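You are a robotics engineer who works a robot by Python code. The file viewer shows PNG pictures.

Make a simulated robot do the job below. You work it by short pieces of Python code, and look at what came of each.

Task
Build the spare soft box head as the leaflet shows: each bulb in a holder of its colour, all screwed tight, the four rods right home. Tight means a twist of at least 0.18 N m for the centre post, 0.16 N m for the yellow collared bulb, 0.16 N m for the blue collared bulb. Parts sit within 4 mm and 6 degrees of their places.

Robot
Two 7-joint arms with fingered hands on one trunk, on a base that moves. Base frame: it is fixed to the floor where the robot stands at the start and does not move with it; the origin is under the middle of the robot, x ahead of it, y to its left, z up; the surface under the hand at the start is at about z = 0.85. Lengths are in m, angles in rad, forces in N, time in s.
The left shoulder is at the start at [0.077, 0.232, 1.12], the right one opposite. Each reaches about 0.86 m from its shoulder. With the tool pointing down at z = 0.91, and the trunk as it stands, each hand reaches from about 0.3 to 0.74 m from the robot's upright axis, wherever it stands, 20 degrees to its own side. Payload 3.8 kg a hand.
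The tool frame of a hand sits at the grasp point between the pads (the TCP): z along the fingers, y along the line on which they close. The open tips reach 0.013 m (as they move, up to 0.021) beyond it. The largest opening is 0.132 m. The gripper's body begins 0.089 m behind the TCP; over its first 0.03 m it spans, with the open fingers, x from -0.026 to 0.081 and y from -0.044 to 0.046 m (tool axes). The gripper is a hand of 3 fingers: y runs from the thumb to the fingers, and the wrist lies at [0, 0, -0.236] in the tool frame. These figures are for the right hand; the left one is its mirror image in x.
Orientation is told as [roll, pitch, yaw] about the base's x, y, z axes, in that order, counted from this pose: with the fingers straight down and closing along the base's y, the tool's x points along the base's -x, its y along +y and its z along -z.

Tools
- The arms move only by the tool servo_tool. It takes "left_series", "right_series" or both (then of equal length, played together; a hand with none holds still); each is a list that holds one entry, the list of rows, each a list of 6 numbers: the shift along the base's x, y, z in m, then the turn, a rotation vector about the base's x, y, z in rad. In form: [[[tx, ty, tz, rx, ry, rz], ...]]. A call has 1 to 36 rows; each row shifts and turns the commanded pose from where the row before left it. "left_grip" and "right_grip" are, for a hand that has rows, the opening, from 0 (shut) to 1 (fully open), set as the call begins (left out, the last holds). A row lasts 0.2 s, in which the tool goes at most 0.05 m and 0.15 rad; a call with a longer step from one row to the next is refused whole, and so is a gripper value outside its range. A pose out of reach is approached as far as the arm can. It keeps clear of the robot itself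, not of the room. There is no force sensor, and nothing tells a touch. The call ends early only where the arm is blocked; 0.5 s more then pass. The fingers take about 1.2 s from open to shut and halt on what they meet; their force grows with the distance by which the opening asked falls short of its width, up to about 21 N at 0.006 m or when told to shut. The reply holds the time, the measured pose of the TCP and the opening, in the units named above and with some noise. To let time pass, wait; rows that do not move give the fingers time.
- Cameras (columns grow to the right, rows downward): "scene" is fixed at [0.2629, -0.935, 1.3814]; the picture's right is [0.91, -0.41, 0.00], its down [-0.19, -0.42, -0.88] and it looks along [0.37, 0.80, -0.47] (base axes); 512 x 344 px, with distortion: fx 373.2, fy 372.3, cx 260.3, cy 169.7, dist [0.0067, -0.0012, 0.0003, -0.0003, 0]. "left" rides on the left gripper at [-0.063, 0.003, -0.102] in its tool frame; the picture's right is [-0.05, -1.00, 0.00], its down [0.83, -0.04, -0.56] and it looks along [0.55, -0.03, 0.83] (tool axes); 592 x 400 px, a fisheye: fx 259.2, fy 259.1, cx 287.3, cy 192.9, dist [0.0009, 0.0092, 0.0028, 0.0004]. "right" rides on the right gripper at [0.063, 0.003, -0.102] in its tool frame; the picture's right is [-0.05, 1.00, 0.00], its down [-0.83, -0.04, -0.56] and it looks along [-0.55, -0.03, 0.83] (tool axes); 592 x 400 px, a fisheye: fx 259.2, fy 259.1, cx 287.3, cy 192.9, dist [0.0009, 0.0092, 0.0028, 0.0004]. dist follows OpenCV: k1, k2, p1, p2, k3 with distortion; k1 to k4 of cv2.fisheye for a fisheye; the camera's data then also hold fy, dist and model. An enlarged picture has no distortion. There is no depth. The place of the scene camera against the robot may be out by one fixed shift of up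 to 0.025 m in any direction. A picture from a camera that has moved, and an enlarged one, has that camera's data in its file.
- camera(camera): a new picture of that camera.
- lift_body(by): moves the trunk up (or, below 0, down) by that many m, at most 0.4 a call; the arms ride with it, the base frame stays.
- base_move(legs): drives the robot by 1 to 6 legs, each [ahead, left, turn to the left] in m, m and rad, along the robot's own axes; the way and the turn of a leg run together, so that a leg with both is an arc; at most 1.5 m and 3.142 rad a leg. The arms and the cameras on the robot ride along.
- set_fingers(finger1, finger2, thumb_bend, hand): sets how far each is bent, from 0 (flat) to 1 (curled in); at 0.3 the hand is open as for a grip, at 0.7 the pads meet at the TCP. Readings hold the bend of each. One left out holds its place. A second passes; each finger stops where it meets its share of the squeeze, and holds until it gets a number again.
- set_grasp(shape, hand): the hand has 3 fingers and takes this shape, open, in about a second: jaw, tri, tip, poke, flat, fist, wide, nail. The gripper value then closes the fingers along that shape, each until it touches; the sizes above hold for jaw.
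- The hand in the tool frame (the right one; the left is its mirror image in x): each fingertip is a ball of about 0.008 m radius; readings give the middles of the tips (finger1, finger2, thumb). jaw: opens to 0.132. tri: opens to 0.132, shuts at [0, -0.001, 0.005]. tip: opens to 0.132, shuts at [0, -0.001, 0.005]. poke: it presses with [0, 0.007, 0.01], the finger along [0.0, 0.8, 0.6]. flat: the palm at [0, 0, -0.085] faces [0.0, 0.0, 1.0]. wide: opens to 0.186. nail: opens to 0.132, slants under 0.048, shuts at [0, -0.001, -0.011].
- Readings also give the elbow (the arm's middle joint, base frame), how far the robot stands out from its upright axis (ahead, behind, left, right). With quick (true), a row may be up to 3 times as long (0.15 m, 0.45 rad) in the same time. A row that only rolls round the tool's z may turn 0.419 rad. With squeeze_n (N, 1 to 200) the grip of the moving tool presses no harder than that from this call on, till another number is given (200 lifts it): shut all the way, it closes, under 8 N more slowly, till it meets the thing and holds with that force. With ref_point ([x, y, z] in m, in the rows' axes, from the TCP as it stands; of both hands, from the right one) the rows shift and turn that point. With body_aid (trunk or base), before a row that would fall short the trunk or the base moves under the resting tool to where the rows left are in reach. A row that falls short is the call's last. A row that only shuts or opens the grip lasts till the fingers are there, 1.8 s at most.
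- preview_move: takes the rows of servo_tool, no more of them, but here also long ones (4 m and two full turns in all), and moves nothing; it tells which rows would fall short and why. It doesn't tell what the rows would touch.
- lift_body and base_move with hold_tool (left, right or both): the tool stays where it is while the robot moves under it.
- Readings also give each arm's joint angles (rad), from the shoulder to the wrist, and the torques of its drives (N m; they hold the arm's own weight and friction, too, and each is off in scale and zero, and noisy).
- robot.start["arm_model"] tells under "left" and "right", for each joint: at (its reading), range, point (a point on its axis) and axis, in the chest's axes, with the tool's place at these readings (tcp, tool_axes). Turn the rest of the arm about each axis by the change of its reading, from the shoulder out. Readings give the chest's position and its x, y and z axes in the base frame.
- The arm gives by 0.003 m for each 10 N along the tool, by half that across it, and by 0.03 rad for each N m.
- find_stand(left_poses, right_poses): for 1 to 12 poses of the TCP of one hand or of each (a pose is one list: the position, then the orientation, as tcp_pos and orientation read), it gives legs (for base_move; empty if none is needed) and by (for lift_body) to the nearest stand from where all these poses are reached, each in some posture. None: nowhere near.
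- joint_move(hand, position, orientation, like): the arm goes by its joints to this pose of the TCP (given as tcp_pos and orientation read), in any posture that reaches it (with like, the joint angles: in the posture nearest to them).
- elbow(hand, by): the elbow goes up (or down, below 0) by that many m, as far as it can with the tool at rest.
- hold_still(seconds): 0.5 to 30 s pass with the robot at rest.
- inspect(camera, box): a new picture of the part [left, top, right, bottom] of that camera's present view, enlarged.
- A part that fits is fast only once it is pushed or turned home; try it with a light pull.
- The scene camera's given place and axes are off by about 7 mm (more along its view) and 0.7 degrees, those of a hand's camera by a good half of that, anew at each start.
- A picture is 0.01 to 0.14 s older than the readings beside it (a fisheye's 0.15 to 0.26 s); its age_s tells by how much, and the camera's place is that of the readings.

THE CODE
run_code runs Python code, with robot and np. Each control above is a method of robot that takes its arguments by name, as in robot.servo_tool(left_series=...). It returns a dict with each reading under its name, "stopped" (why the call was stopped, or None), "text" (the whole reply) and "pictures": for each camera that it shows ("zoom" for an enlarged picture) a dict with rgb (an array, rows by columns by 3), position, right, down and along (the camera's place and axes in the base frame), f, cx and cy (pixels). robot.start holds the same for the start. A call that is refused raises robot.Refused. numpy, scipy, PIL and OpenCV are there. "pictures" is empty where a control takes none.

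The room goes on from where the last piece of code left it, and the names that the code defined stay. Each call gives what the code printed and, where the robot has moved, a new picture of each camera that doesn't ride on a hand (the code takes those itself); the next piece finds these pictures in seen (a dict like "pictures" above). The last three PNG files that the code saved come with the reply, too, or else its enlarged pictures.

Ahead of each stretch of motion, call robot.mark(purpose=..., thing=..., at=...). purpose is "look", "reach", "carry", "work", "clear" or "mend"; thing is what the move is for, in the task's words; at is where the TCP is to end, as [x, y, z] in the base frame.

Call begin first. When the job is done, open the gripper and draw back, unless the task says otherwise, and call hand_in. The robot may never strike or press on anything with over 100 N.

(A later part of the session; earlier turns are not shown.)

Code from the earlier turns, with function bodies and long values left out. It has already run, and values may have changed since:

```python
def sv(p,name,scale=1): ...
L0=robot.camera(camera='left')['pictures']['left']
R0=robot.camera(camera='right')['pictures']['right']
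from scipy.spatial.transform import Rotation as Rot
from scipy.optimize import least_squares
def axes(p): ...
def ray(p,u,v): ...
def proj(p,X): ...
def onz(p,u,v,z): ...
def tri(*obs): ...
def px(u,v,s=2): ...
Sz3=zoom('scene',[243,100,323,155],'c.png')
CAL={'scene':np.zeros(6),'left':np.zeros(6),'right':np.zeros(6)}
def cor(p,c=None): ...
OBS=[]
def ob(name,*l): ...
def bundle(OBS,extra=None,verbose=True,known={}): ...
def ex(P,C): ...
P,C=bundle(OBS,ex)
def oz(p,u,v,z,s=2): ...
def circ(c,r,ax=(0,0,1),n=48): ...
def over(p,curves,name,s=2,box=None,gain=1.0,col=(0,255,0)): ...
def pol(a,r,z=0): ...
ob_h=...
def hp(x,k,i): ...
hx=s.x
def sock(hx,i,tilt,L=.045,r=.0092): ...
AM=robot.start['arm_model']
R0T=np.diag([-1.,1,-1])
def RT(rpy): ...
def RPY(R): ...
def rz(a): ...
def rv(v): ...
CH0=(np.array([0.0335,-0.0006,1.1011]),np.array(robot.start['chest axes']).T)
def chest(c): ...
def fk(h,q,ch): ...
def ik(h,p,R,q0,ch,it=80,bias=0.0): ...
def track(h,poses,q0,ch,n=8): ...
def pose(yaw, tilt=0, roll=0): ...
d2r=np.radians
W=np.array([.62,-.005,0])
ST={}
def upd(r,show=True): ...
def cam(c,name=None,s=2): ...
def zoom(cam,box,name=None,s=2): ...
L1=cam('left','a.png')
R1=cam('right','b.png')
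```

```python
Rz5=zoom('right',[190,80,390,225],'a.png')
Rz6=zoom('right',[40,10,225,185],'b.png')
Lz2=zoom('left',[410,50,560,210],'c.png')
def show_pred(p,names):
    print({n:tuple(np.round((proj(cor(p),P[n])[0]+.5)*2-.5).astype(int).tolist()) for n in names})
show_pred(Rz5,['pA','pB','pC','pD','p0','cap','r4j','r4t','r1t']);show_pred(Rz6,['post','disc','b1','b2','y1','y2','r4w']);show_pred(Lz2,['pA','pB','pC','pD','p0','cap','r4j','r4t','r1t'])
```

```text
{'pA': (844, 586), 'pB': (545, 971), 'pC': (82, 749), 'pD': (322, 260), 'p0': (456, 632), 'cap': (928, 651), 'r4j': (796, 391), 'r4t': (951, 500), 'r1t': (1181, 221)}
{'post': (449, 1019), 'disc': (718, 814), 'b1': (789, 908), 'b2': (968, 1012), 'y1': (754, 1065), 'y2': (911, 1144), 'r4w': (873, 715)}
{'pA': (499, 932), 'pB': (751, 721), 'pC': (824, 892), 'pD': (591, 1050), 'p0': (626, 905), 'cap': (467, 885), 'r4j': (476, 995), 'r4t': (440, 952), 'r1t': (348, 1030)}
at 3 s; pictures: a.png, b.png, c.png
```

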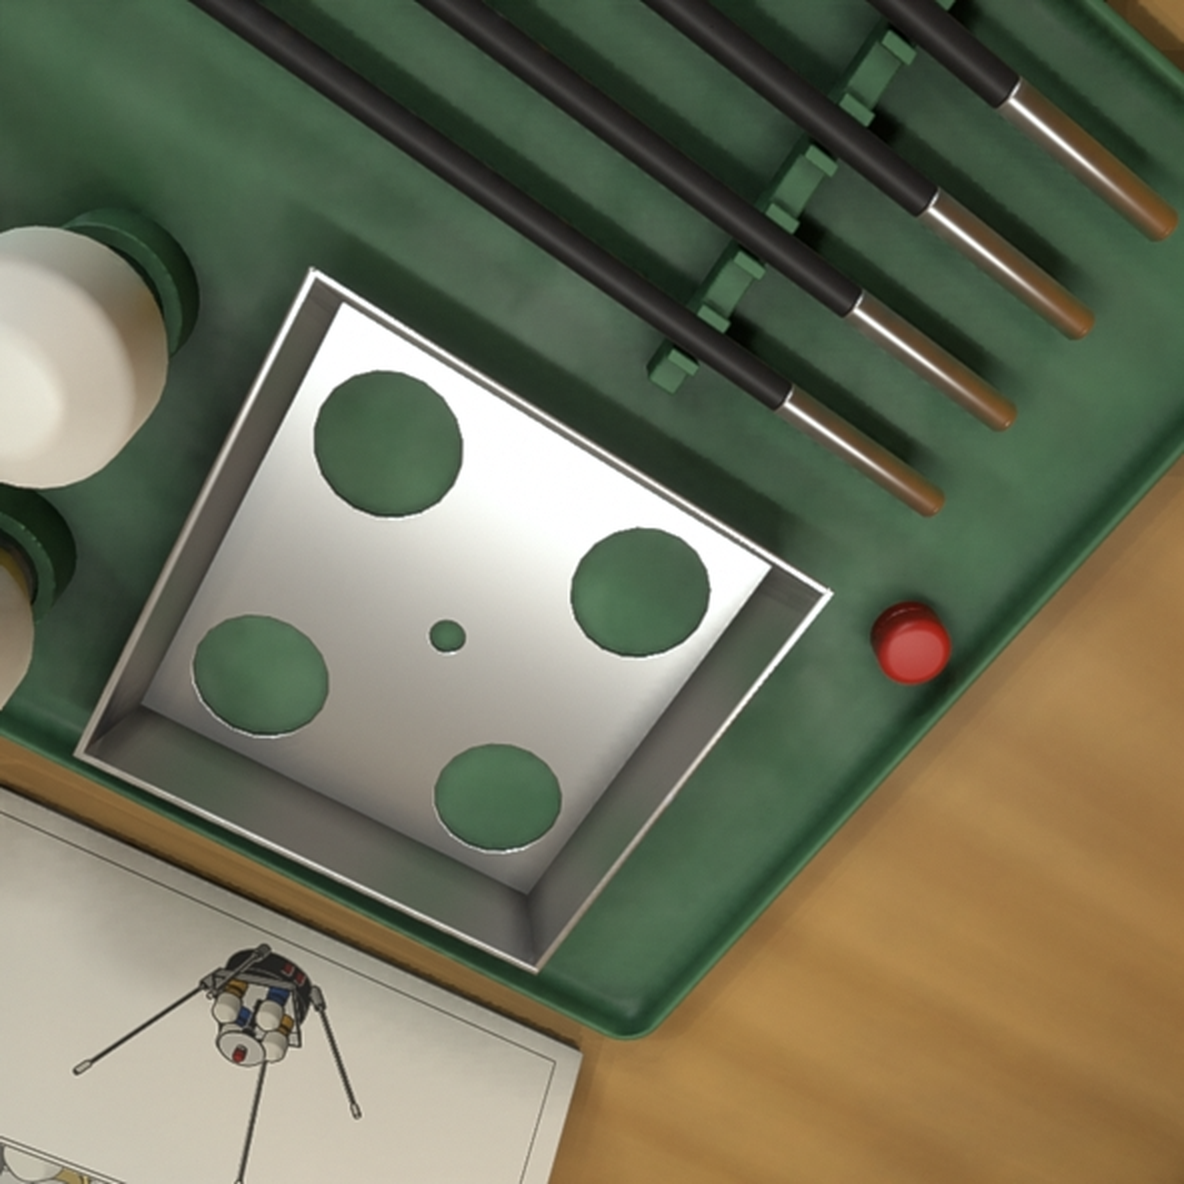

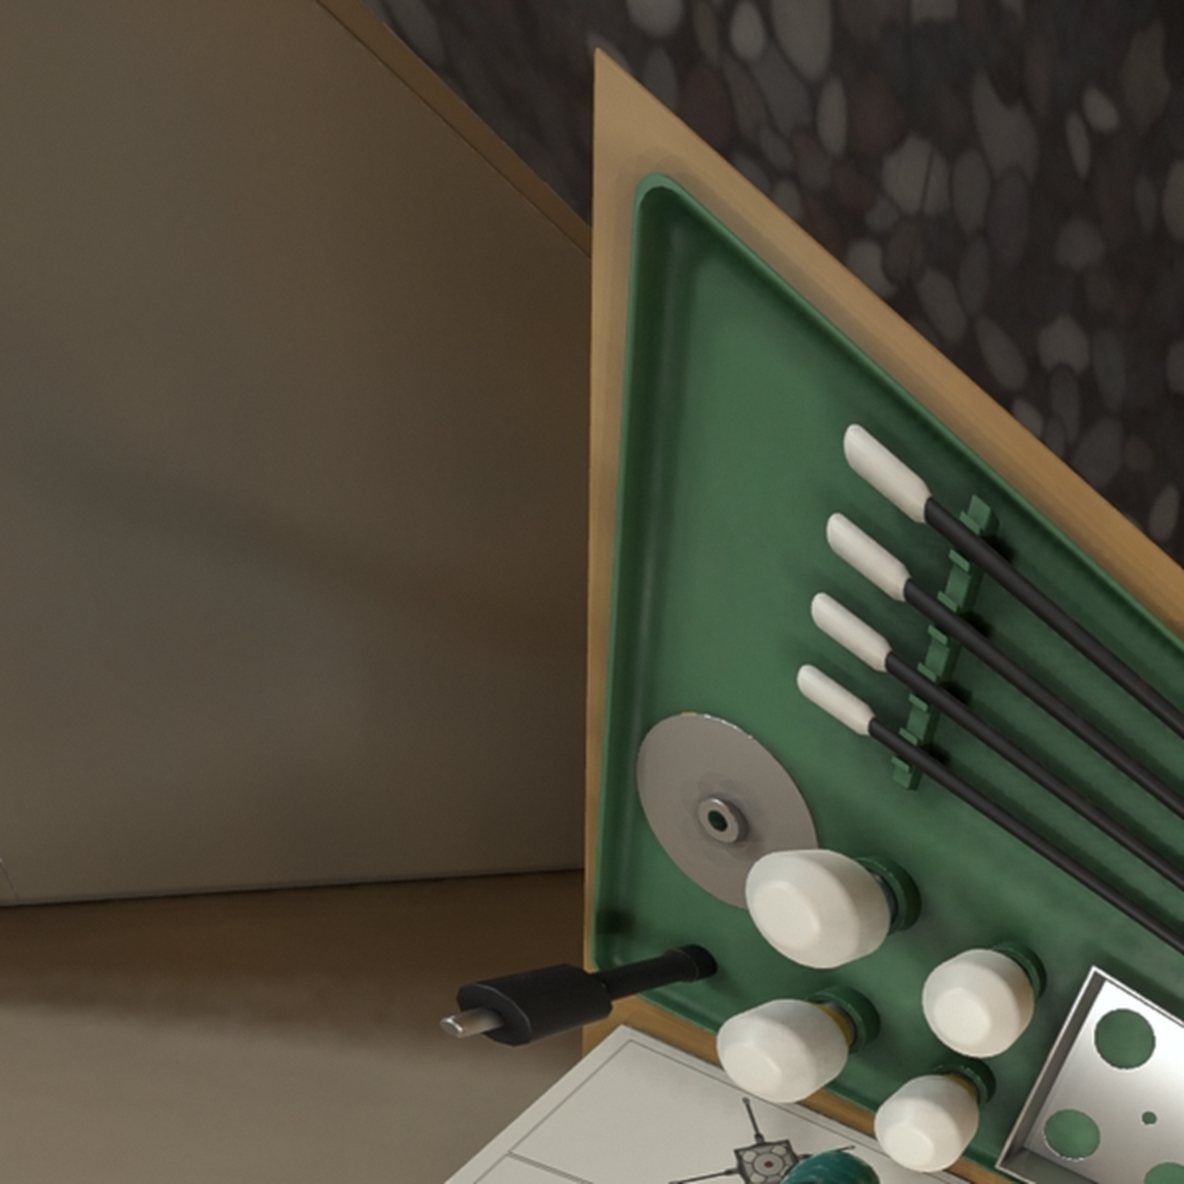

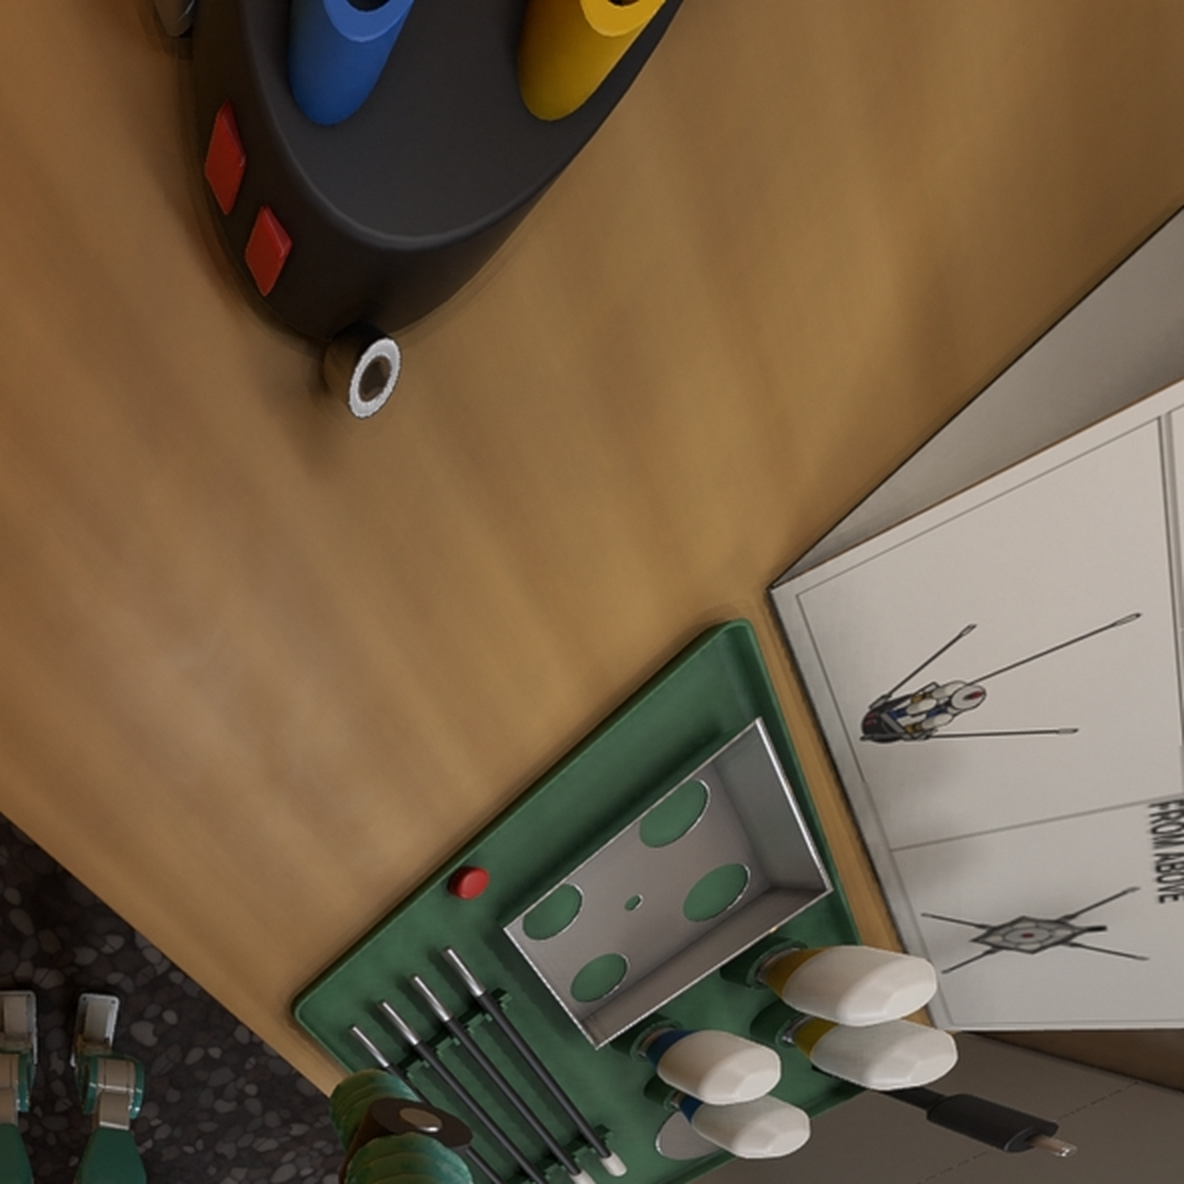

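```python
ob('pA',(Rz5,832,593),(Lz2,504,930));ob('pB',(Rz5,538,972),(Lz2,759,718));ob('pC',(Rz5,75,753),(Lz2,833,891));ob('pD',(Rz5,312,267),(Lz2,597,1049))
ob('p0',(Rz5,447,636),(Lz2,633,902));ob('hA',(Rz5,640,592));ob('hB',(Rz5,498,797),(Lz2,674,814));ob('hC',(Rz5,260,675),(Lz2,716,892));ob('hD',(Rz5,388,444),(Lz2,599,977))
ob('cap',(Rz5,915,656),(Lz2,472,883));ob('r4j',(Rz5,785,399));ob('r4t',(Rz5,938,506),(Lz2,446,950));ob('r1j',(Rz5,1012,93));ob('r1t',(Rz5,1166,228),(Lz2,353,1027))
ob('post',(Rz6,450,1025),(Lz2,1068,1151));ob('disc',(Rz6,716,820));ob('r4w',(Rz6,871,725));ob('r1w',(Rz6,928,509))
ob('b1',(Rz6,786,915));ob('b2',(Rz6,964,1015));ob('y1',(Rz6,753,1068));ob('y2',(Rz6,907,1147))
ob('Snr',(Lz2,375,377),(Sz3,232,489))
def ex(P,C):
    return [(P[a][2]-P[b][2])/.0005 for a,b in [('pA','pB'),('pA','pC'),('pA','pD'),('hA','hC'),('hB','hD'),('hA','hB'),('b1','y2'),('b2','y1'),('b1','b2'),('r1j','r4w'),('r4j','r1w'),('r1j','r1w'),('HBn','HYl'),('Snr','Snl')]]
P,C=bundle(OBS,ex);CAL.update(C)
ob_h.append((Lz2,375,377,'M',2))
s=least_squares(lambda x:np.concatenate([proj(cor(p),hp(x,k,i))[0]-px(u,v) for p,u,v,k,i in ob_h]),hx);print(s.x,s.fun);hx=s.x
```

```text
pA [ 0.5954 -0.2193  0.8788] [0.8, 0.4, 0.3, 0.6, 0.5]
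pB [ 0.7419 -0.2362  0.879 ] [0.2, 0.4, 0.2, 0.9, 0.2]
pC [ 0.7246 -0.383   0.8791] [0.1, 0.6, 0.5, 1.7]
pD [ 0.5786 -0.3657  0.8785] [0.9, 0.1, 0.5, 0.4, 0.2]
p0 [ 0.6605 -0.3011  0.8542] [0.6, 0.6, 0.4, 0.8]
hA [ 0.6268 -0.2578  0.8545] [0.7, 0.7, 0.5, 1.5]
hB [ 0.704  -0.2671  0.8547] [0.3, 0.9, 0.4, 1.4, 0.2]
hC [ 0.6952 -0.3446  0.8543] [0.1, 0.2, 1.3, 0.2]
hD [ 0.6179 -0.3354  0.8543] [1.1, 0.2, 1.5, 0.5]
cap [ 0.606  -0.1832  0.8647] [1.0, 0.8, 0.6, 0.5, 0.3]
r4j [ 0.5598 -0.2532  0.8709] [0.2, 0.2, 0.3, 0.3]
r4t [ 0.5667 -0.2035  0.8696] [0.8, 0.8, 1.0, 0.2, 0.2]
r1j [ 0.4825 -0.2416  0.8707] [0.1, 0.1, 0.4, 0.4]
r1t [ 0.4899 -0.193   0.8697] [0.8, 0.4, 0.4, 0.5, 0.8]
r4w [ 0.5252 -0.4918  0.8704] [0.7, 0.2, 0.7, 0.9]
r1w [ 0.4484 -0.4808  0.8706] [1.0, 0.1, 0.4]
r1e [ 0.444  -0.5107  0.8714] [0.1, 0.1]
post [ 0.678  -0.5741  0.9838] [0.3, 0.2, 0.4, 0.2]
disc [ 0.5966 -0.5586  0.8648] [0.1, 0.3, 0.3]
b1 [ 0.5972 -0.4814  0.9452] [0.6, 0.8, 0.2]
b2 [ 0.6073 -0.4069  0.9451] [0.3, 0.4, 0.5]
y1 [ 0.6747 -0.4921  0.9446] [0.3, 0.4, 0.5]
y2 [ 0.6864 -0.4187  0.945 ] [0.9, 0.4, 0.1]
HBn [0.7357 0.1207 0.9353] [0.2, 0.3]
HYl [0.801  0.161  0.9354] [0.1, 0.5]
stud [0.7901 0.1103 0.9211] [0.1, 0.3]
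Snl [0.7326 0.2011 0.8973] [0.2, 0.8]
Snr [0.6989 0.0506 0.8975] [0.3, 0.7]
{'scene': array([ 0.0016,  0.0112, -0.0047, -0.0096, -0.0125,  0.0025]), 'left': array([-0.0028, -0.0005, -0.0019,  0.0013, -0.0025,  0.0067]), 'right': array([0.0047, 0.0036, 0.0035, 0.0064, 0.0041, 0.012 ])}
[ 0.7897  0.1089 -0.2248  0.055   0.9349  0.1078  0.8974  0.9219] [-0.0646  0.7055  0.5454  0.643   0.1496 -0.264  -0.1528 -0.5911 -0.2071  0.0454  0.7121  0.1008 -0.2673 -0.2907  0.0844 -1.1203 -1.2166  0.0791 -1.2268
  0.0806  0.403   0.083  -0.7165  0.7862 -1.422  -0.0211]
at 3 s; pictures: none, as the robot has not moved
```

```python
def tp(h): return np.array(ST[h+'_tcp_pos']),RT(ST[h+'_orientation'])
def tips(h):
    p,R=tp(h);return np.array(ST[h+'_fingertips'])@R.T+p
def ball(p,c,r): return circ(c,r,np.array(c)-cor(p)['position'])
Fa=zoom('right',[380,120,480,220]);Fb=zoom('right',[90,150,190,250])
over(Fa,[ball(Fa,t,.008) for t in tips('right')],'a.png',2,gain=1.4)
over(Fb,[ball(Fb,t,.008) for t in tips('right')],'b.png',2,gain=1.4)
Fs=zoom('scene',[230,80,330,150]);over(Fs,[ball(Fs,t,.008) for t in tips('right')],'c.png',3,gain=1.4)
```

```text
at 3 s; pictures: a.png, b.png, c.png
```

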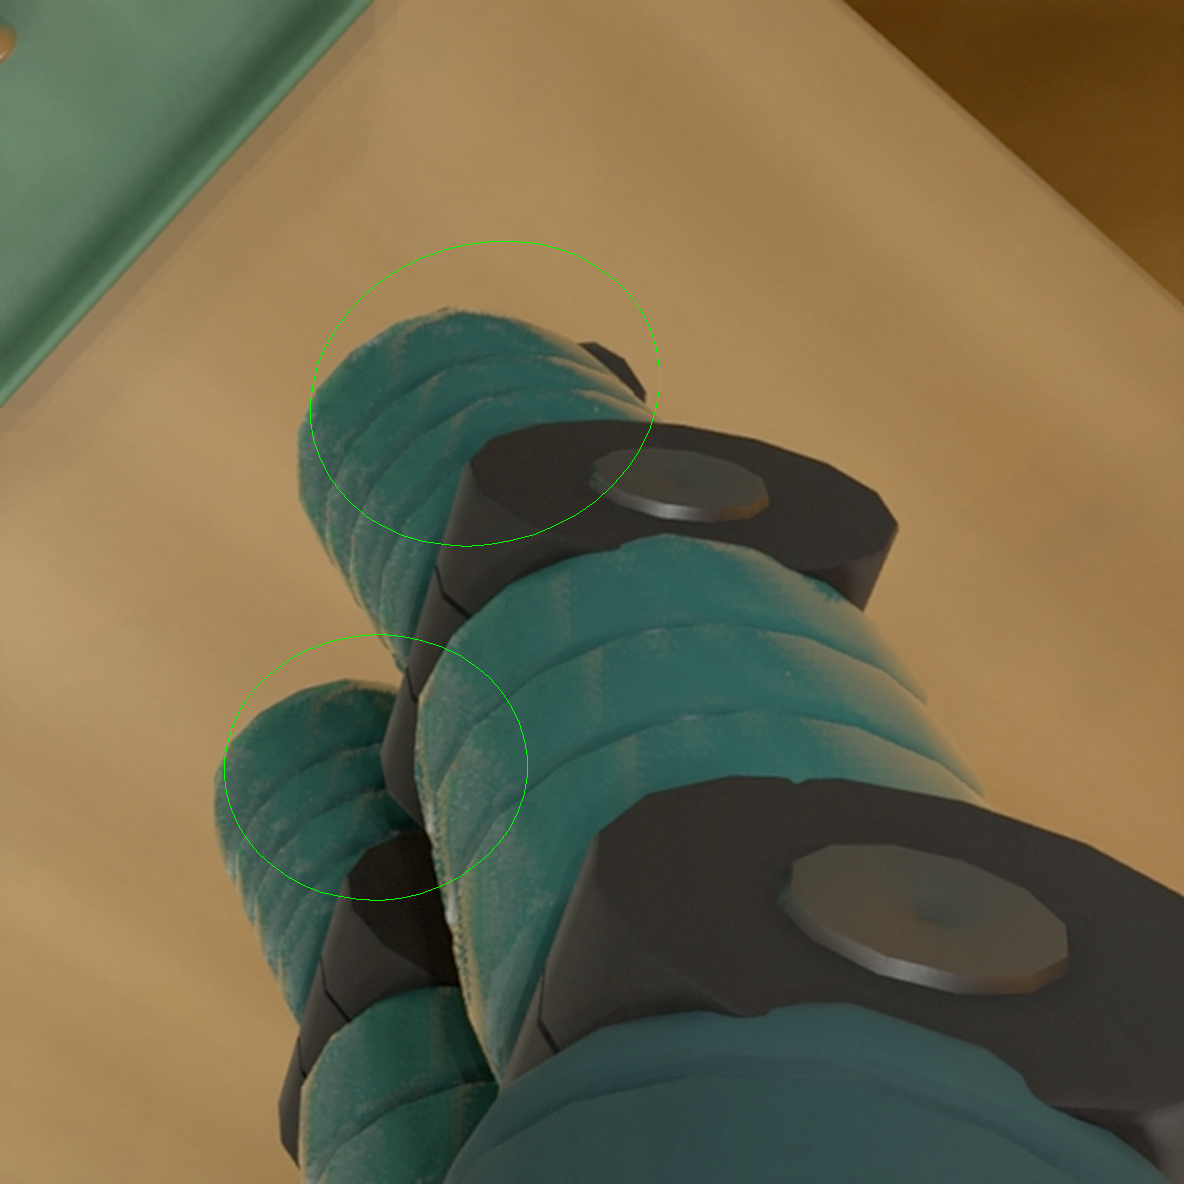

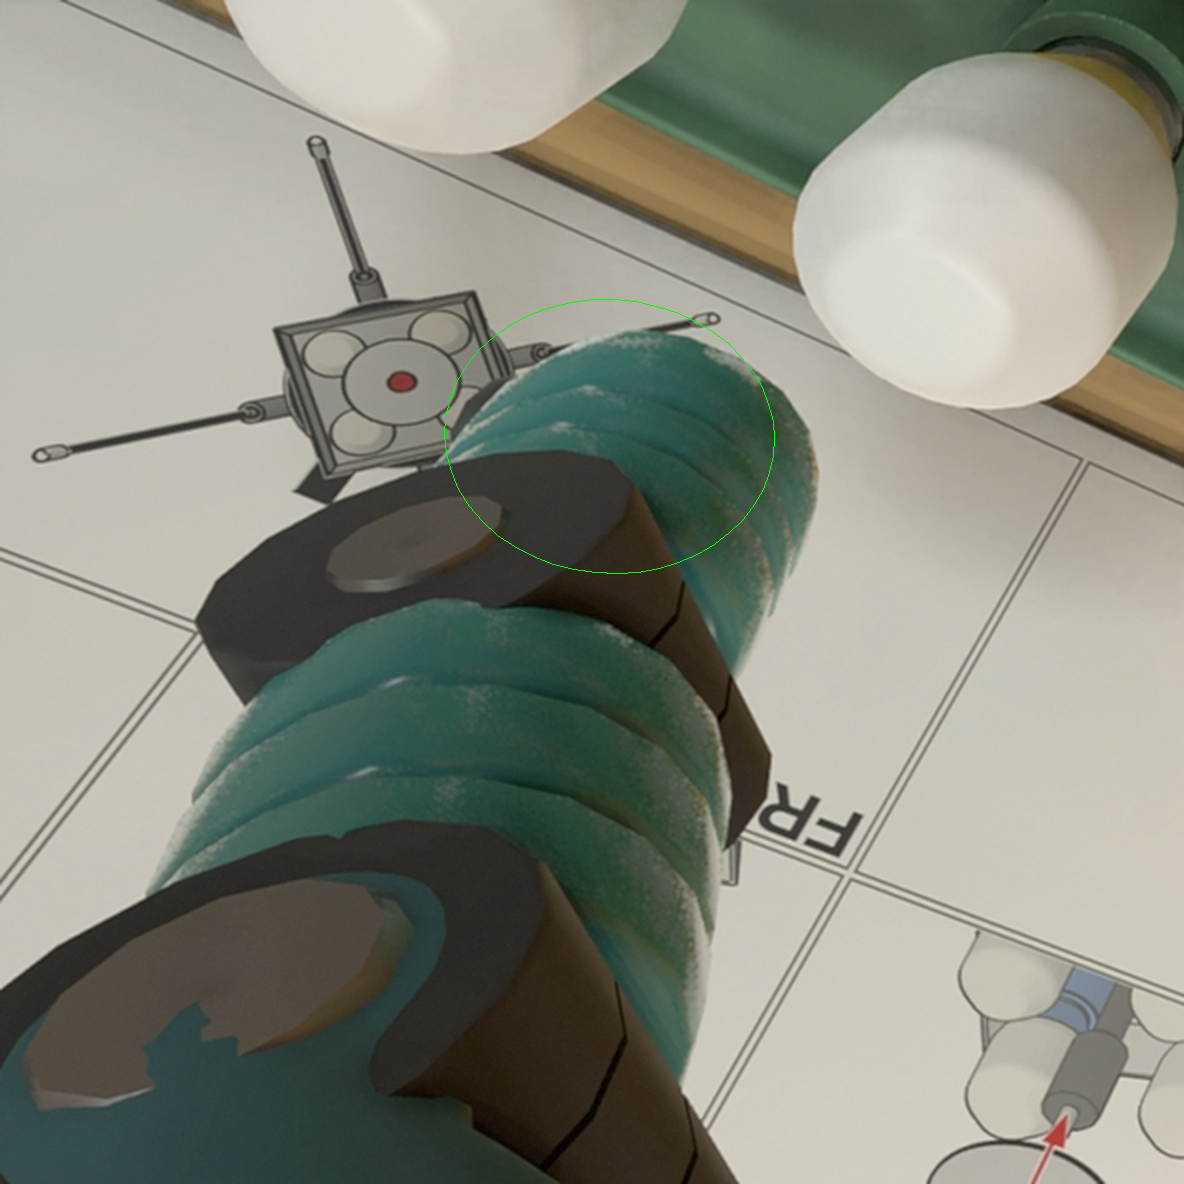

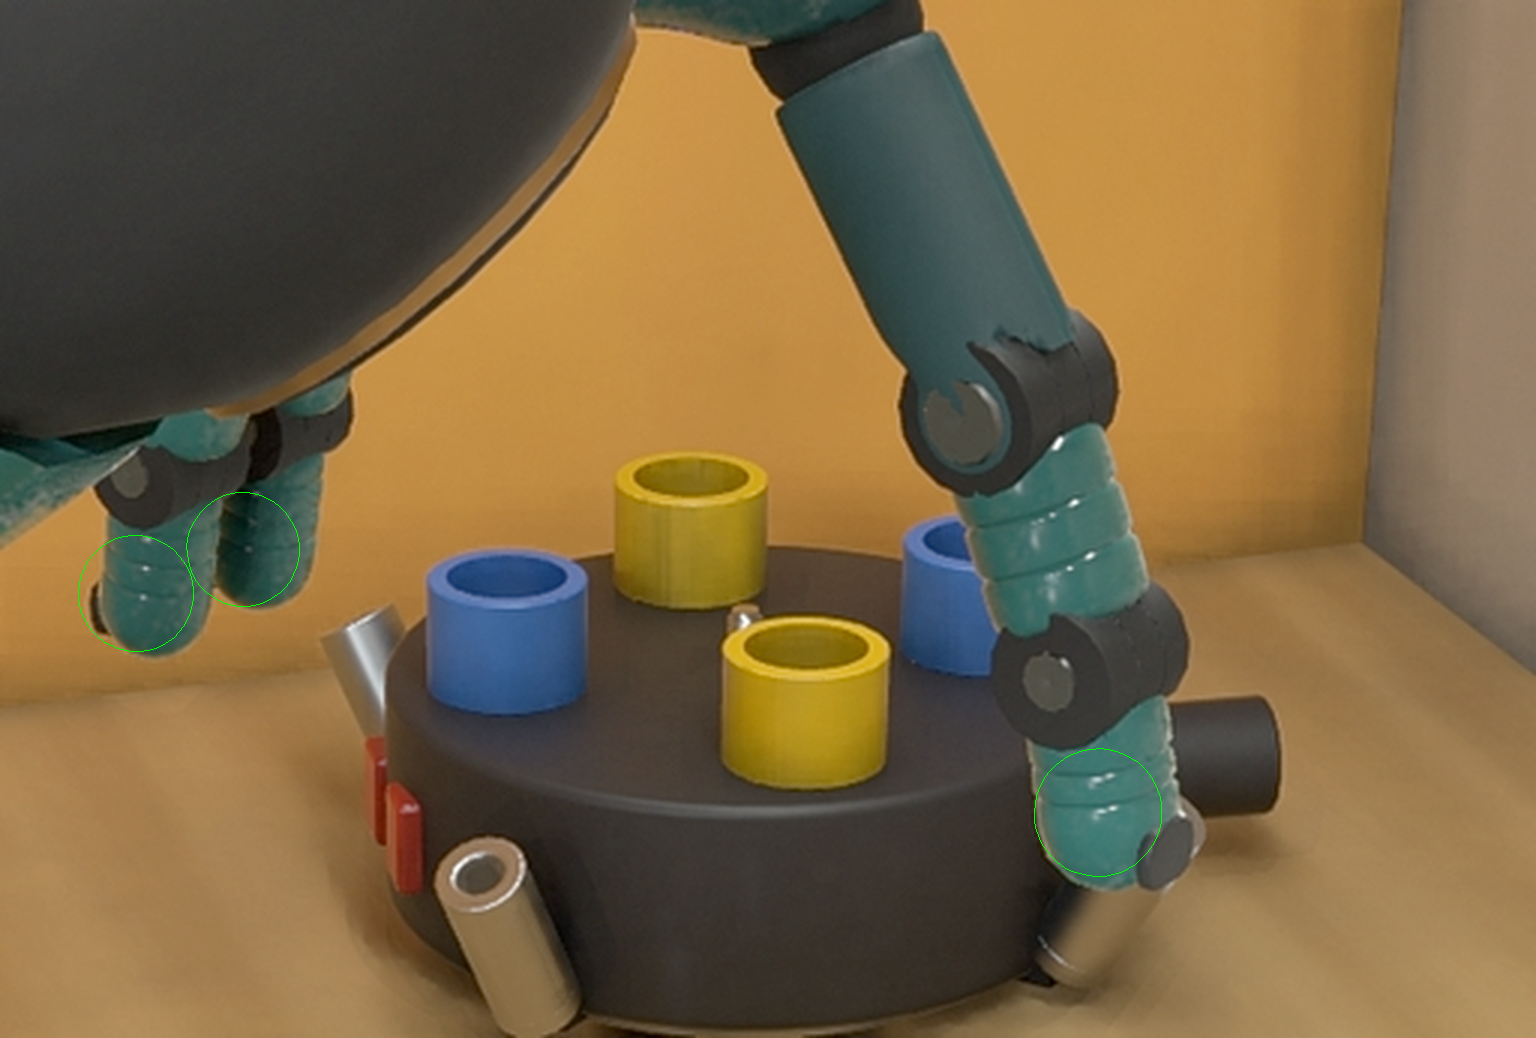

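```python
for h,pics in (('right',[R1,Rz5,Fa,Fb]),('left',[L1,Lz2])):
    p,R=tp(h)
    for q in pics: print(h,q['position'],R.T@(q['position']-p),(axes(q)@R).ravel())
for h,q in (('right',R0),('left',L0)):
    p=np.array(robot.start[h+'_tcp_pos']);R=RT(robot.start[h+'_orientation']);print(h,R.T@(q['position']-p),(axes(q)@R).ravel())
Fc=zoom('left',[100,120,200,220]);Fd=zoom('left',[380,150,480,250])
over(Fc,[ball(Fc,t,.0075) for t in tips('left')],'a.png',2,gain=1.6)
over(Fd,[ball(Fd,t,.0085) for t in tips('left')],'b.png',2,gain=1.6)
Fe=zoom('scene',[135,5,215,70]);over(Fe,[ball(Fe,t,.0075) for t in tips('left')],'c.png',3,gain=1.4)
```

```text
right [ 0.4975 -0.3482  1.205 ] [ 0.0631  0.0032 -0.101 ] [-0.0518  0.9987 -0.002  -0.8299 -0.0441 -0.5561 -0.5554 -0.0272  0.8311]
right [ 0.4975 -0.3482  1.205 ] [ 0.0631  0.0032 -0.101 ] [-0.0518  0.9987 -0.002  -0.8299 -0.0441 -0.5561 -0.5554 -0.0272  0.8311]
right [ 0.4975 -0.3482  1.205 ] [ 0.0631  0.0032 -0.101 ] [-0.0518  0.9987 -0.002  -0.8299 -0.0441 -0.5561 -0.5554 -0.0272  0.8311]
right [ 0.4975 -0.3482  1.205 ] [ 0.0631  0.0032 -0.101 ] [-0.0518  0.9987 -0.002  -0.8299 -0.0441 -0.5561 -0.5554 -0.0272  0.8311]
left [0.5076 0.0898 1.2572] [-0.0636  0.0023 -0.1018] [-0.0502 -0.9987 -0.0012  0.8315 -0.0413 -0.554   0.5532 -0.0288  0.8326]
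left [0.5076 0.0898 1.2572] [-0.0636  0.0023 -0.1018] [-0.0502 -0.9987 -0.0012  0.8315 -0.0413 -0.554   0.5532 -0.0288  0.8326]
right [ 0.0635  0.0015 -0.1017] [-0.0516  0.9987 -0.0017 -0.8304 -0.0439 -0.5555 -0.5548 -0.0272  0.8315]
left [-0.0638  0.0027 -0.1006] [-0.0506 -0.9988 -0.0005  0.83   -0.0418 -0.5562  0.5554 -0.0285  0.8309]
at 3 s; pictures: a.png, b.png, c.png
```

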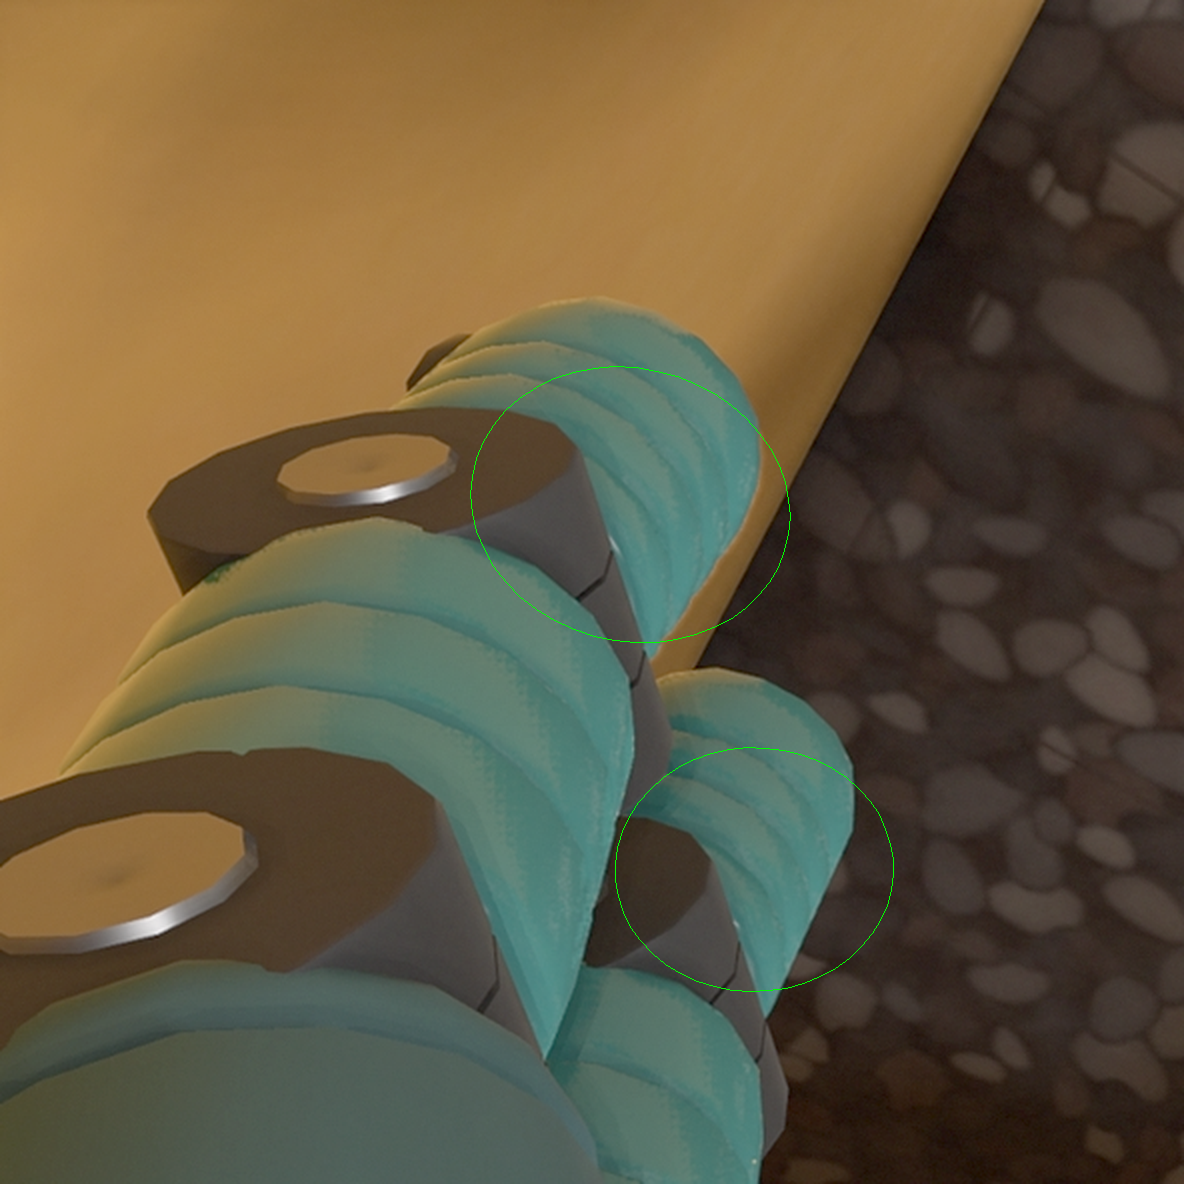

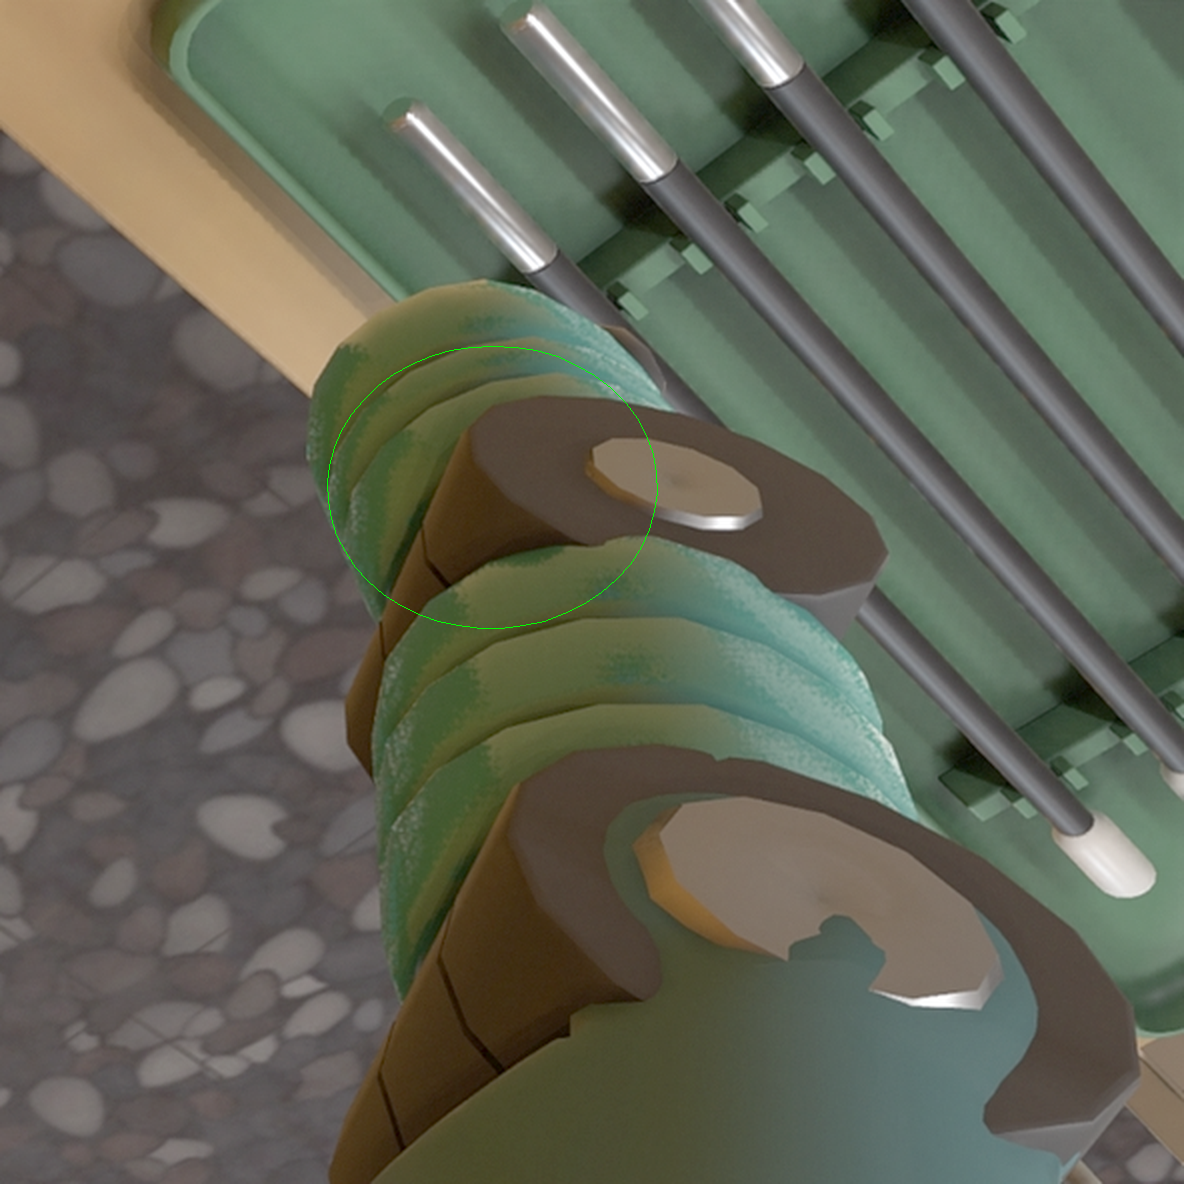

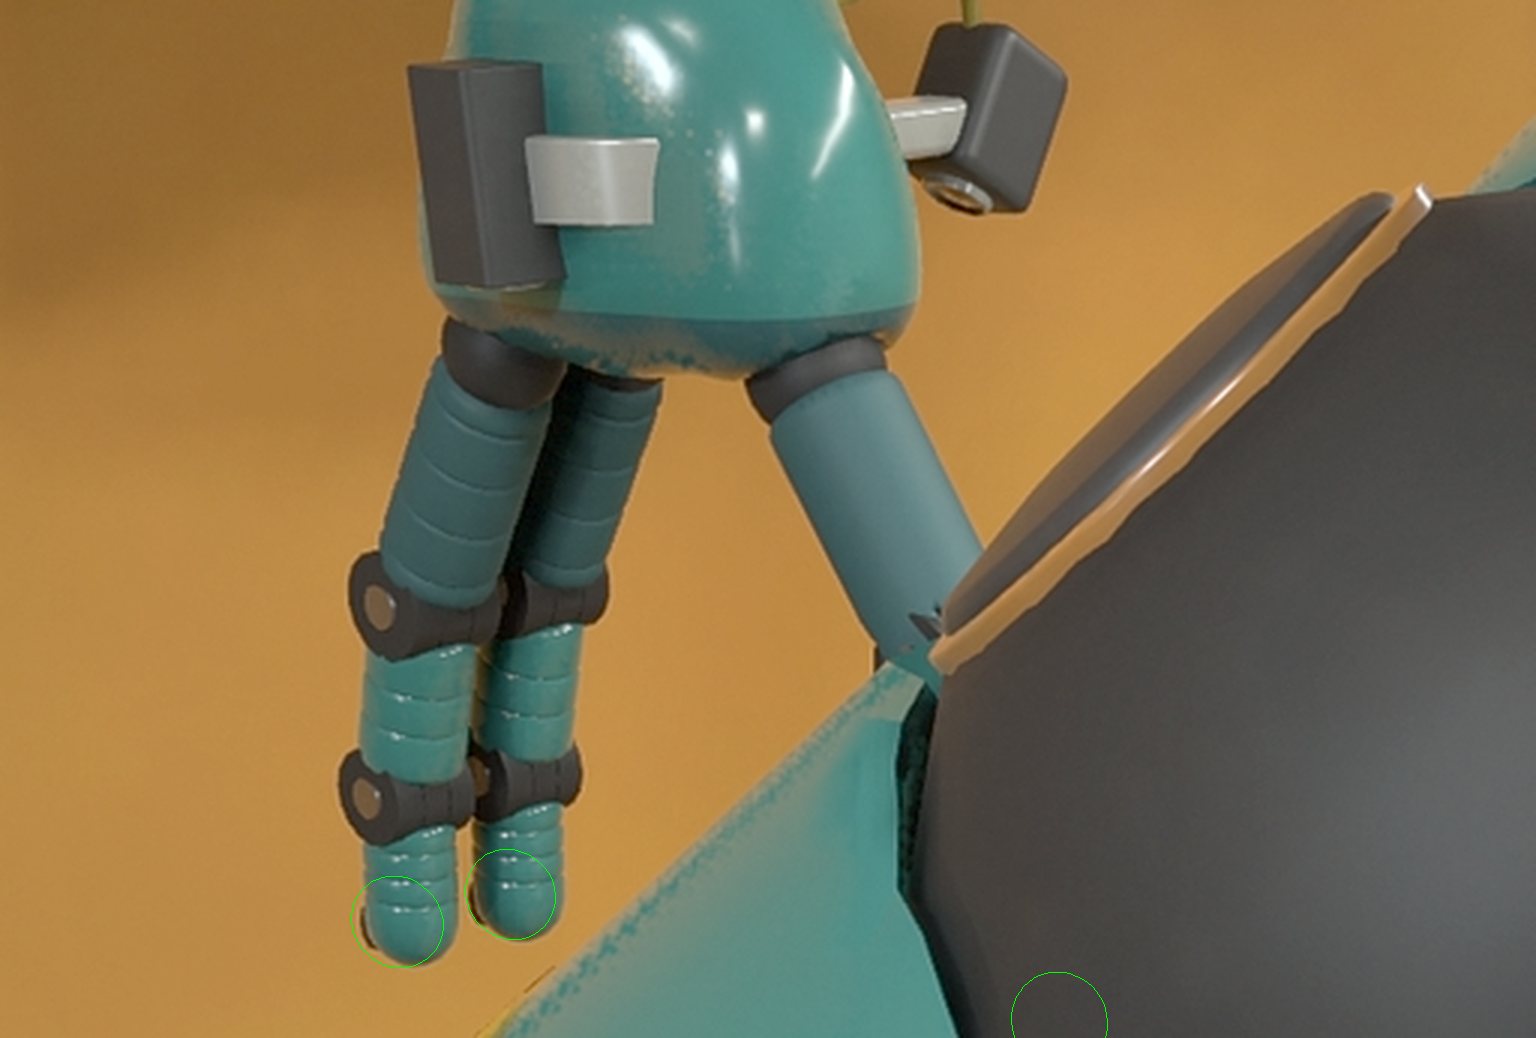

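```python
SIL=[] # (pic,u,v,hand,tip tool coords,kind,TCP pos,R)
def sil(p,h,i,pts,s=2,tipc=None):
    T,R=tp(h);c=np.array(tipc if tipc is not None else [[.012,.074,.005],[-.012,.074,.005],[0,-.075,.004]][i])*([1,1,1] if h=='right' or tipc is not None else [-1,1,1])
    for u,v in pts: SIL.append((p,*px(u,v,s),h,c,int(i==2),T,R))
sil(Fa,'right',0,[(298,460),(308,405),(345,360),(400,325),(455,310)])
sil(Fa,'right',1,[(214,800),(222,755),(255,712),(300,688),(350,680)])
sil(Fb,'right',2,[(620,331),(680,338),(750,370),(795,410),(817,470)])
sil(Fs,'right',0,[(103,605),(156,657),(209,612),(120,642),(195,641)],3);sil(Fs,'right',1,[(214,560),(262,606),(313,567)],3);sil(Fs,'right',2,[(1038,830),(1105,889),(1058,870)],3)
sil(Fc,'left',0,[(590,297),(645,312),(700,340),(745,390),(761,440)]);sil(Fc,'left',1,[(712,668),(765,678),(815,708),(845,745),(854,790)])
sil(Fd,'left',2,[(307,440),(313,385),(345,337),(400,299),(480,280)])
sil(Fe,'left',1,[(369,915),(413,964),(458,918)],3);sil(Fe,'left',0,[(476,893),(519,940),(563,895)],3)
OBS+=[('tD',Fs,*px(1049,683,3)),('tD',Fb,*px(415,541)),('tP',Fs,*px(960,424,3)),('tP',Fb,*px(215,985)),('fD',Fs,*px(128,474,3)),('fD',Fa,*px(678,482))]
MOUNT={'right':(np.array([.063,.003,-.1015]),np.array([[-.0517,.9987,-.0018],[-.8302,-.044,-.5558],[-.5551,-.0272,.8313]])),'left':(np.array([-.0635,.0027,-.1015]),np.array([[-.0504,-.9987,-.0008],[.8308,-.0416,-.5551],[.5543,-.0287,.8318]]))}
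for c in CAL: CAL[c]=np.r_[CAL[c][:6],0]
PN={}
def key(p): return (p['cam'],)+tuple(np.round(p['position'],4))
def cor(p,c=None,n=None):
    c=CAL[p['cam']] if c is None else c
    n=PN.get(key(p),np.zeros(6)) if n is None else n
    A=axes(p); U,_,Vt=np.linalg.svd(A);A=U@Vt
    q=dict(p);q['position']=np.array(p['position'])+A.T@(c[:3]+n[:3])
    q['right'],q['down'],q['along']=rv(c[3:6]+n[3:]).T@A
    q['f']=p['f']*(1+c[6])
    if 'fy' in p:q['fy']=p['fy']*(1+c[6])
    return q
def bundle(OBS,extra=None,verbose=True,fs=1e-5,pn=(.0005,.001)):
    from scipy.sparse import lil_matrix
    names=list(dict.fromkeys(o[0] for o in OBS))
    X0=[tri(*[(cor(p),u,v) for n,p,u,v in OBS if n==nm])[0] for nm in names]
    cams=['scene','left','right'];pics={id(o[1]):o[1] for o in OBS};pics.update({id(o[0]):o[0] for o in SIL})
    keys=sorted({key(p) for p in pics.values() if p['cam']!='scene'});nk=len(keys)
    sig={'scene':np.r_[[.015]*3,[.012]*3,fs],'left':np.r_[[.003]*3,[.007]*3,fs],'right':np.r_[[.003]*3,[.007]*3,fs]}
    ix={n:i for i,n in enumerate(names)}
    grp={k:([i for i,o in enumerate(OBS) if id(o[1])==k]) for k in pics}
    UV=np.array([o[2:4] for o in OBS]);PI=np.array([ix[o[0]] for o in OBS])
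    def unp(x): return {c:x[7*i:7*i+7] for i,c in enumerate(cams)},x[21:23],dict(zip(keys,x[23:23+6*nk].reshape(-1,6))),x[23+6*nk:].reshape(-1,3)
    def f(x):
        C,rad,N,X=unp(x);r=np.zeros((len(OBS),2));Q={}
        for k,p in pics.items():
            q=Q[k]=cor(p,C[p['cam']],N.get(key(p),np.zeros(6)));g=grp[k]
            if g:
                Y=X[PI[g]];c=(Y-q['position'])@axes(q).T
                w=c[:,2] if p.get('model')!='fisheye' else np.linalg.norm(c,axis=1)
                r[g]=(proj(q,Y)-UV[g])/q['f']*w[:,None]/0.0004
        r=list(r.ravel())
        for p,u,v,h,c,kind,T,R in SIL:
            o,d=ray(Q[id(p)],u,v);e=T+R@c-o;r.append((np.linalg.norm(e-d*(e@d))-rad[kind])/.001)
        for c in cams:r+=list(C[c]/sig[c])
        for k in keys:r+=list(N[k]/np.repeat(pn,3))
        r+=[(rad[0]-.0075)/.0004,(rad[1]-.0085)/.0004]
        if extra:r+=list(extra(dict(zip(names,X)),C))
        return np.array(r)
    s=least_squares(f,np.r_[np.concatenate([CAL[c] for c in cams]),.0075,.0085,np.zeros(6*nk),np.ravel(X0)],loss='soft_l1',f_scale=2,x_scale=1e-3,max_nfev=25)
    C,rad,N,X=unp(s.x);P=dict(zip(names,X))
    r=s.fun[:2*len(OBS)].reshape(-1,2)
    if verbose:
        for n in names: print(n,P[n],[round(float(np.hypot(*r[i]))*.4,1) for i,o in enumerate(OBS) if o[0]==n])
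    print('cost',s.cost,'rad',rad,'sil',np.round(s.fun[2*len(OBS):2*len(OBS)+len(SIL)],1))
    for c in C:print(c,C[c])
    for k in N:print(k[0],N[k])
    return P,C,N
import time;t=time.time()
P,C,N=bundle(OBS,ex);P2,C2,N2=bundle(OBS,ex,False,fs=.01);print(P2['p0'],P2['Snr'],time.time()-t)
```

```text
pA [ 0.5925 -0.2208  0.8815] [0.3, 0.3, 0.3, 0.7, 0.5]
pB [ 0.7382 -0.2374  0.8815] [0.1, 0.3, 0.2, 0.3, 0.2]
pC [ 0.7212 -0.3837  0.8819] [0.2, 0.4, 0.0, 0.6]
pD [ 0.5758 -0.3667  0.8815] [0.5, 0.0, 0.4, 0.2, 0.2]
p0 [ 0.6574 -0.3022  0.857 ] [0.5, 0.4, 0.1, 0.3]
hA [ 0.6235 -0.2592  0.8573] [0.6, 0.5, 0.5, 0.9]
hB [ 0.7004 -0.2682  0.8574] [0.1, 0.5, 0.5, 0.7, 0.1]
hC [ 0.6918 -0.3455  0.8571] [0.1, 0.2, 0.7, 0.1]
hD [ 0.6148 -0.3364  0.8572] [0.9, 0.2, 1.0, 0.4]
cap [ 0.6029 -0.185   0.8675] [0.8, 0.7, 0.6, 0.7, 0.5]
r4j [ 0.557  -0.2545  0.8735] [0.3, 0.3, 0.5, 0.3]
r4t [ 0.5639 -0.2052  0.8722] [0.5, 0.6, 0.8, 0.3, 0.2]
r1j [ 0.4799 -0.2431  0.8734] [0.3, 0.2, 0.4, 0.2]
r1t [ 0.4873 -0.1948  0.8723] [0.8, 0.3, 0.3, 0.1, 0.6]
r4w [ 0.5229 -0.4921  0.8733] [0.2, 0.1, 0.5, 0.7]
r1w [ 0.4463 -0.481   0.8732] [0.8, 0.2, 0.7]
r1e [ 0.4418 -0.5105  0.8738] [0.1, 0.1]
post [ 0.675  -0.5739  0.9864] [0.1, 0.2, 0.2, 0.4]
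disc [ 0.594  -0.5585  0.8675] [0.1, 0.2, 0.4]
b1 [ 0.5942 -0.4816  0.9478] [0.6, 1.0, 0.2]
b2 [ 0.6043 -0.4073  0.9476] [0.2, 0.6, 0.4]
y1 [ 0.6717 -0.4923  0.9472] [0.1, 0.3, 0.4]
y2 [ 0.6833 -0.4192  0.9475] [1.2, 0.5, 0.3]
HBn [0.732  0.1177 0.9371] [0.3, 0.3]
HYl [0.797  0.158  0.9372] [0.2, 0.4]
stud [0.7862 0.1075 0.9229] [0.1, 0.2]
Snl [0.7285 0.1971 0.8991] [0.3, 0.7]
Snr [0.6951 0.0482 0.8994] [0.3, 0.4]
tD [ 0.5797 -0.3875  1.121 ] [0.3, 0.3]
tP [ 0.5721 -0.3764  1.1522] [0.4, 0.4]
fD [ 0.5028 -0.2682  1.1209] [0.3, 0.3]
cost 74.21948788526764 rad [0.0074 0.0087] sil [-0.2 -0.2 -0.3 -0.3 -0.1 -0.4  0.   0.3  0.5  0.6  0.1 -0.1 -0.2  0.1  0.2 -0.7 -0.1  0.7 -0.6  0.5 -0.7 -0.3  0.2  0.9 -0.1  0.6  0.2 -0.1 -0.1 -0.  -0.
  1.   0.7  0.4  0.1 -0.3  0.2  0.2 -0.  -0.2 -0.2 -0.3 -0.6  0.2  0.6 -0.1 -0.8]
scene [-0.0009  0.0082 -0.0051 -0.012  -0.0122  0.0015  0.    ]
left [-0.001   0.0022 -0.0013 -0.0013 -0.0019  0.0056 -0.    ]
right [ 0.005   0.001   0.0014  0.0025  0.0026  0.0105 -0.    ]
left [-0.0005  0.0003  0.0001 -0.0006 -0.0007 -0.0005]
left [ 0.0004 -0.0003 -0.0001  0.0005  0.0006  0.0006]
right [-0.0002  0.0001  0.0007 -0.0001 -0.0004  0.0003]
right [ 0.0004 -0.     -0.0006  0.0001  0.0005 -0.0001]
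cost 73.0541095059294 rad [0.0074 0.0087] sil [-0.2 -0.2 -0.4 -0.4 -0.2 -0.4  0.   0.3  0.5  0.6  0.1 -0.1 -0.3  0.   0.1 -0.6 -0.1  0.6 -0.5  0.4 -0.7 -0.3  0.2  0.8 -0.1  0.5  0.1 -0.2 -0.1 -0.   0.
  1.   0.7  0.3  0.1 -0.3  0.3  0.3  0.  -0.2 -0.3 -0.4 -0.4  0.3  0.5  0.  -0.7]
scene [-0.0009  0.0083 -0.011  -0.0119 -0.0121  0.0017  0.0061]
left [-0.0011  0.0023 -0.0012 -0.0017 -0.0018  0.0061 -0.0006]
right [ 0.0051  0.0012  0.0016  0.0034  0.0014  0.0106 -0.0023]
left [-0.0005  0.0003  0.0001 -0.0007 -0.0007 -0.0006]
left [ 0.0004 -0.0002 -0.0002  0.0007  0.0007  0.0007]
right [-0.0003  0.0001  0.0007 -0.0001 -0.0005  0.0004]
right [ 0.0004 -0.0001 -0.0007  0.0001  0.0006 -0.0002]
[ 0.6573 -0.3027  0.857 ] [0.695  0.048  0.8993] 18.1245596408844
at 3 s; pictures: none, as the robot has not moved
```

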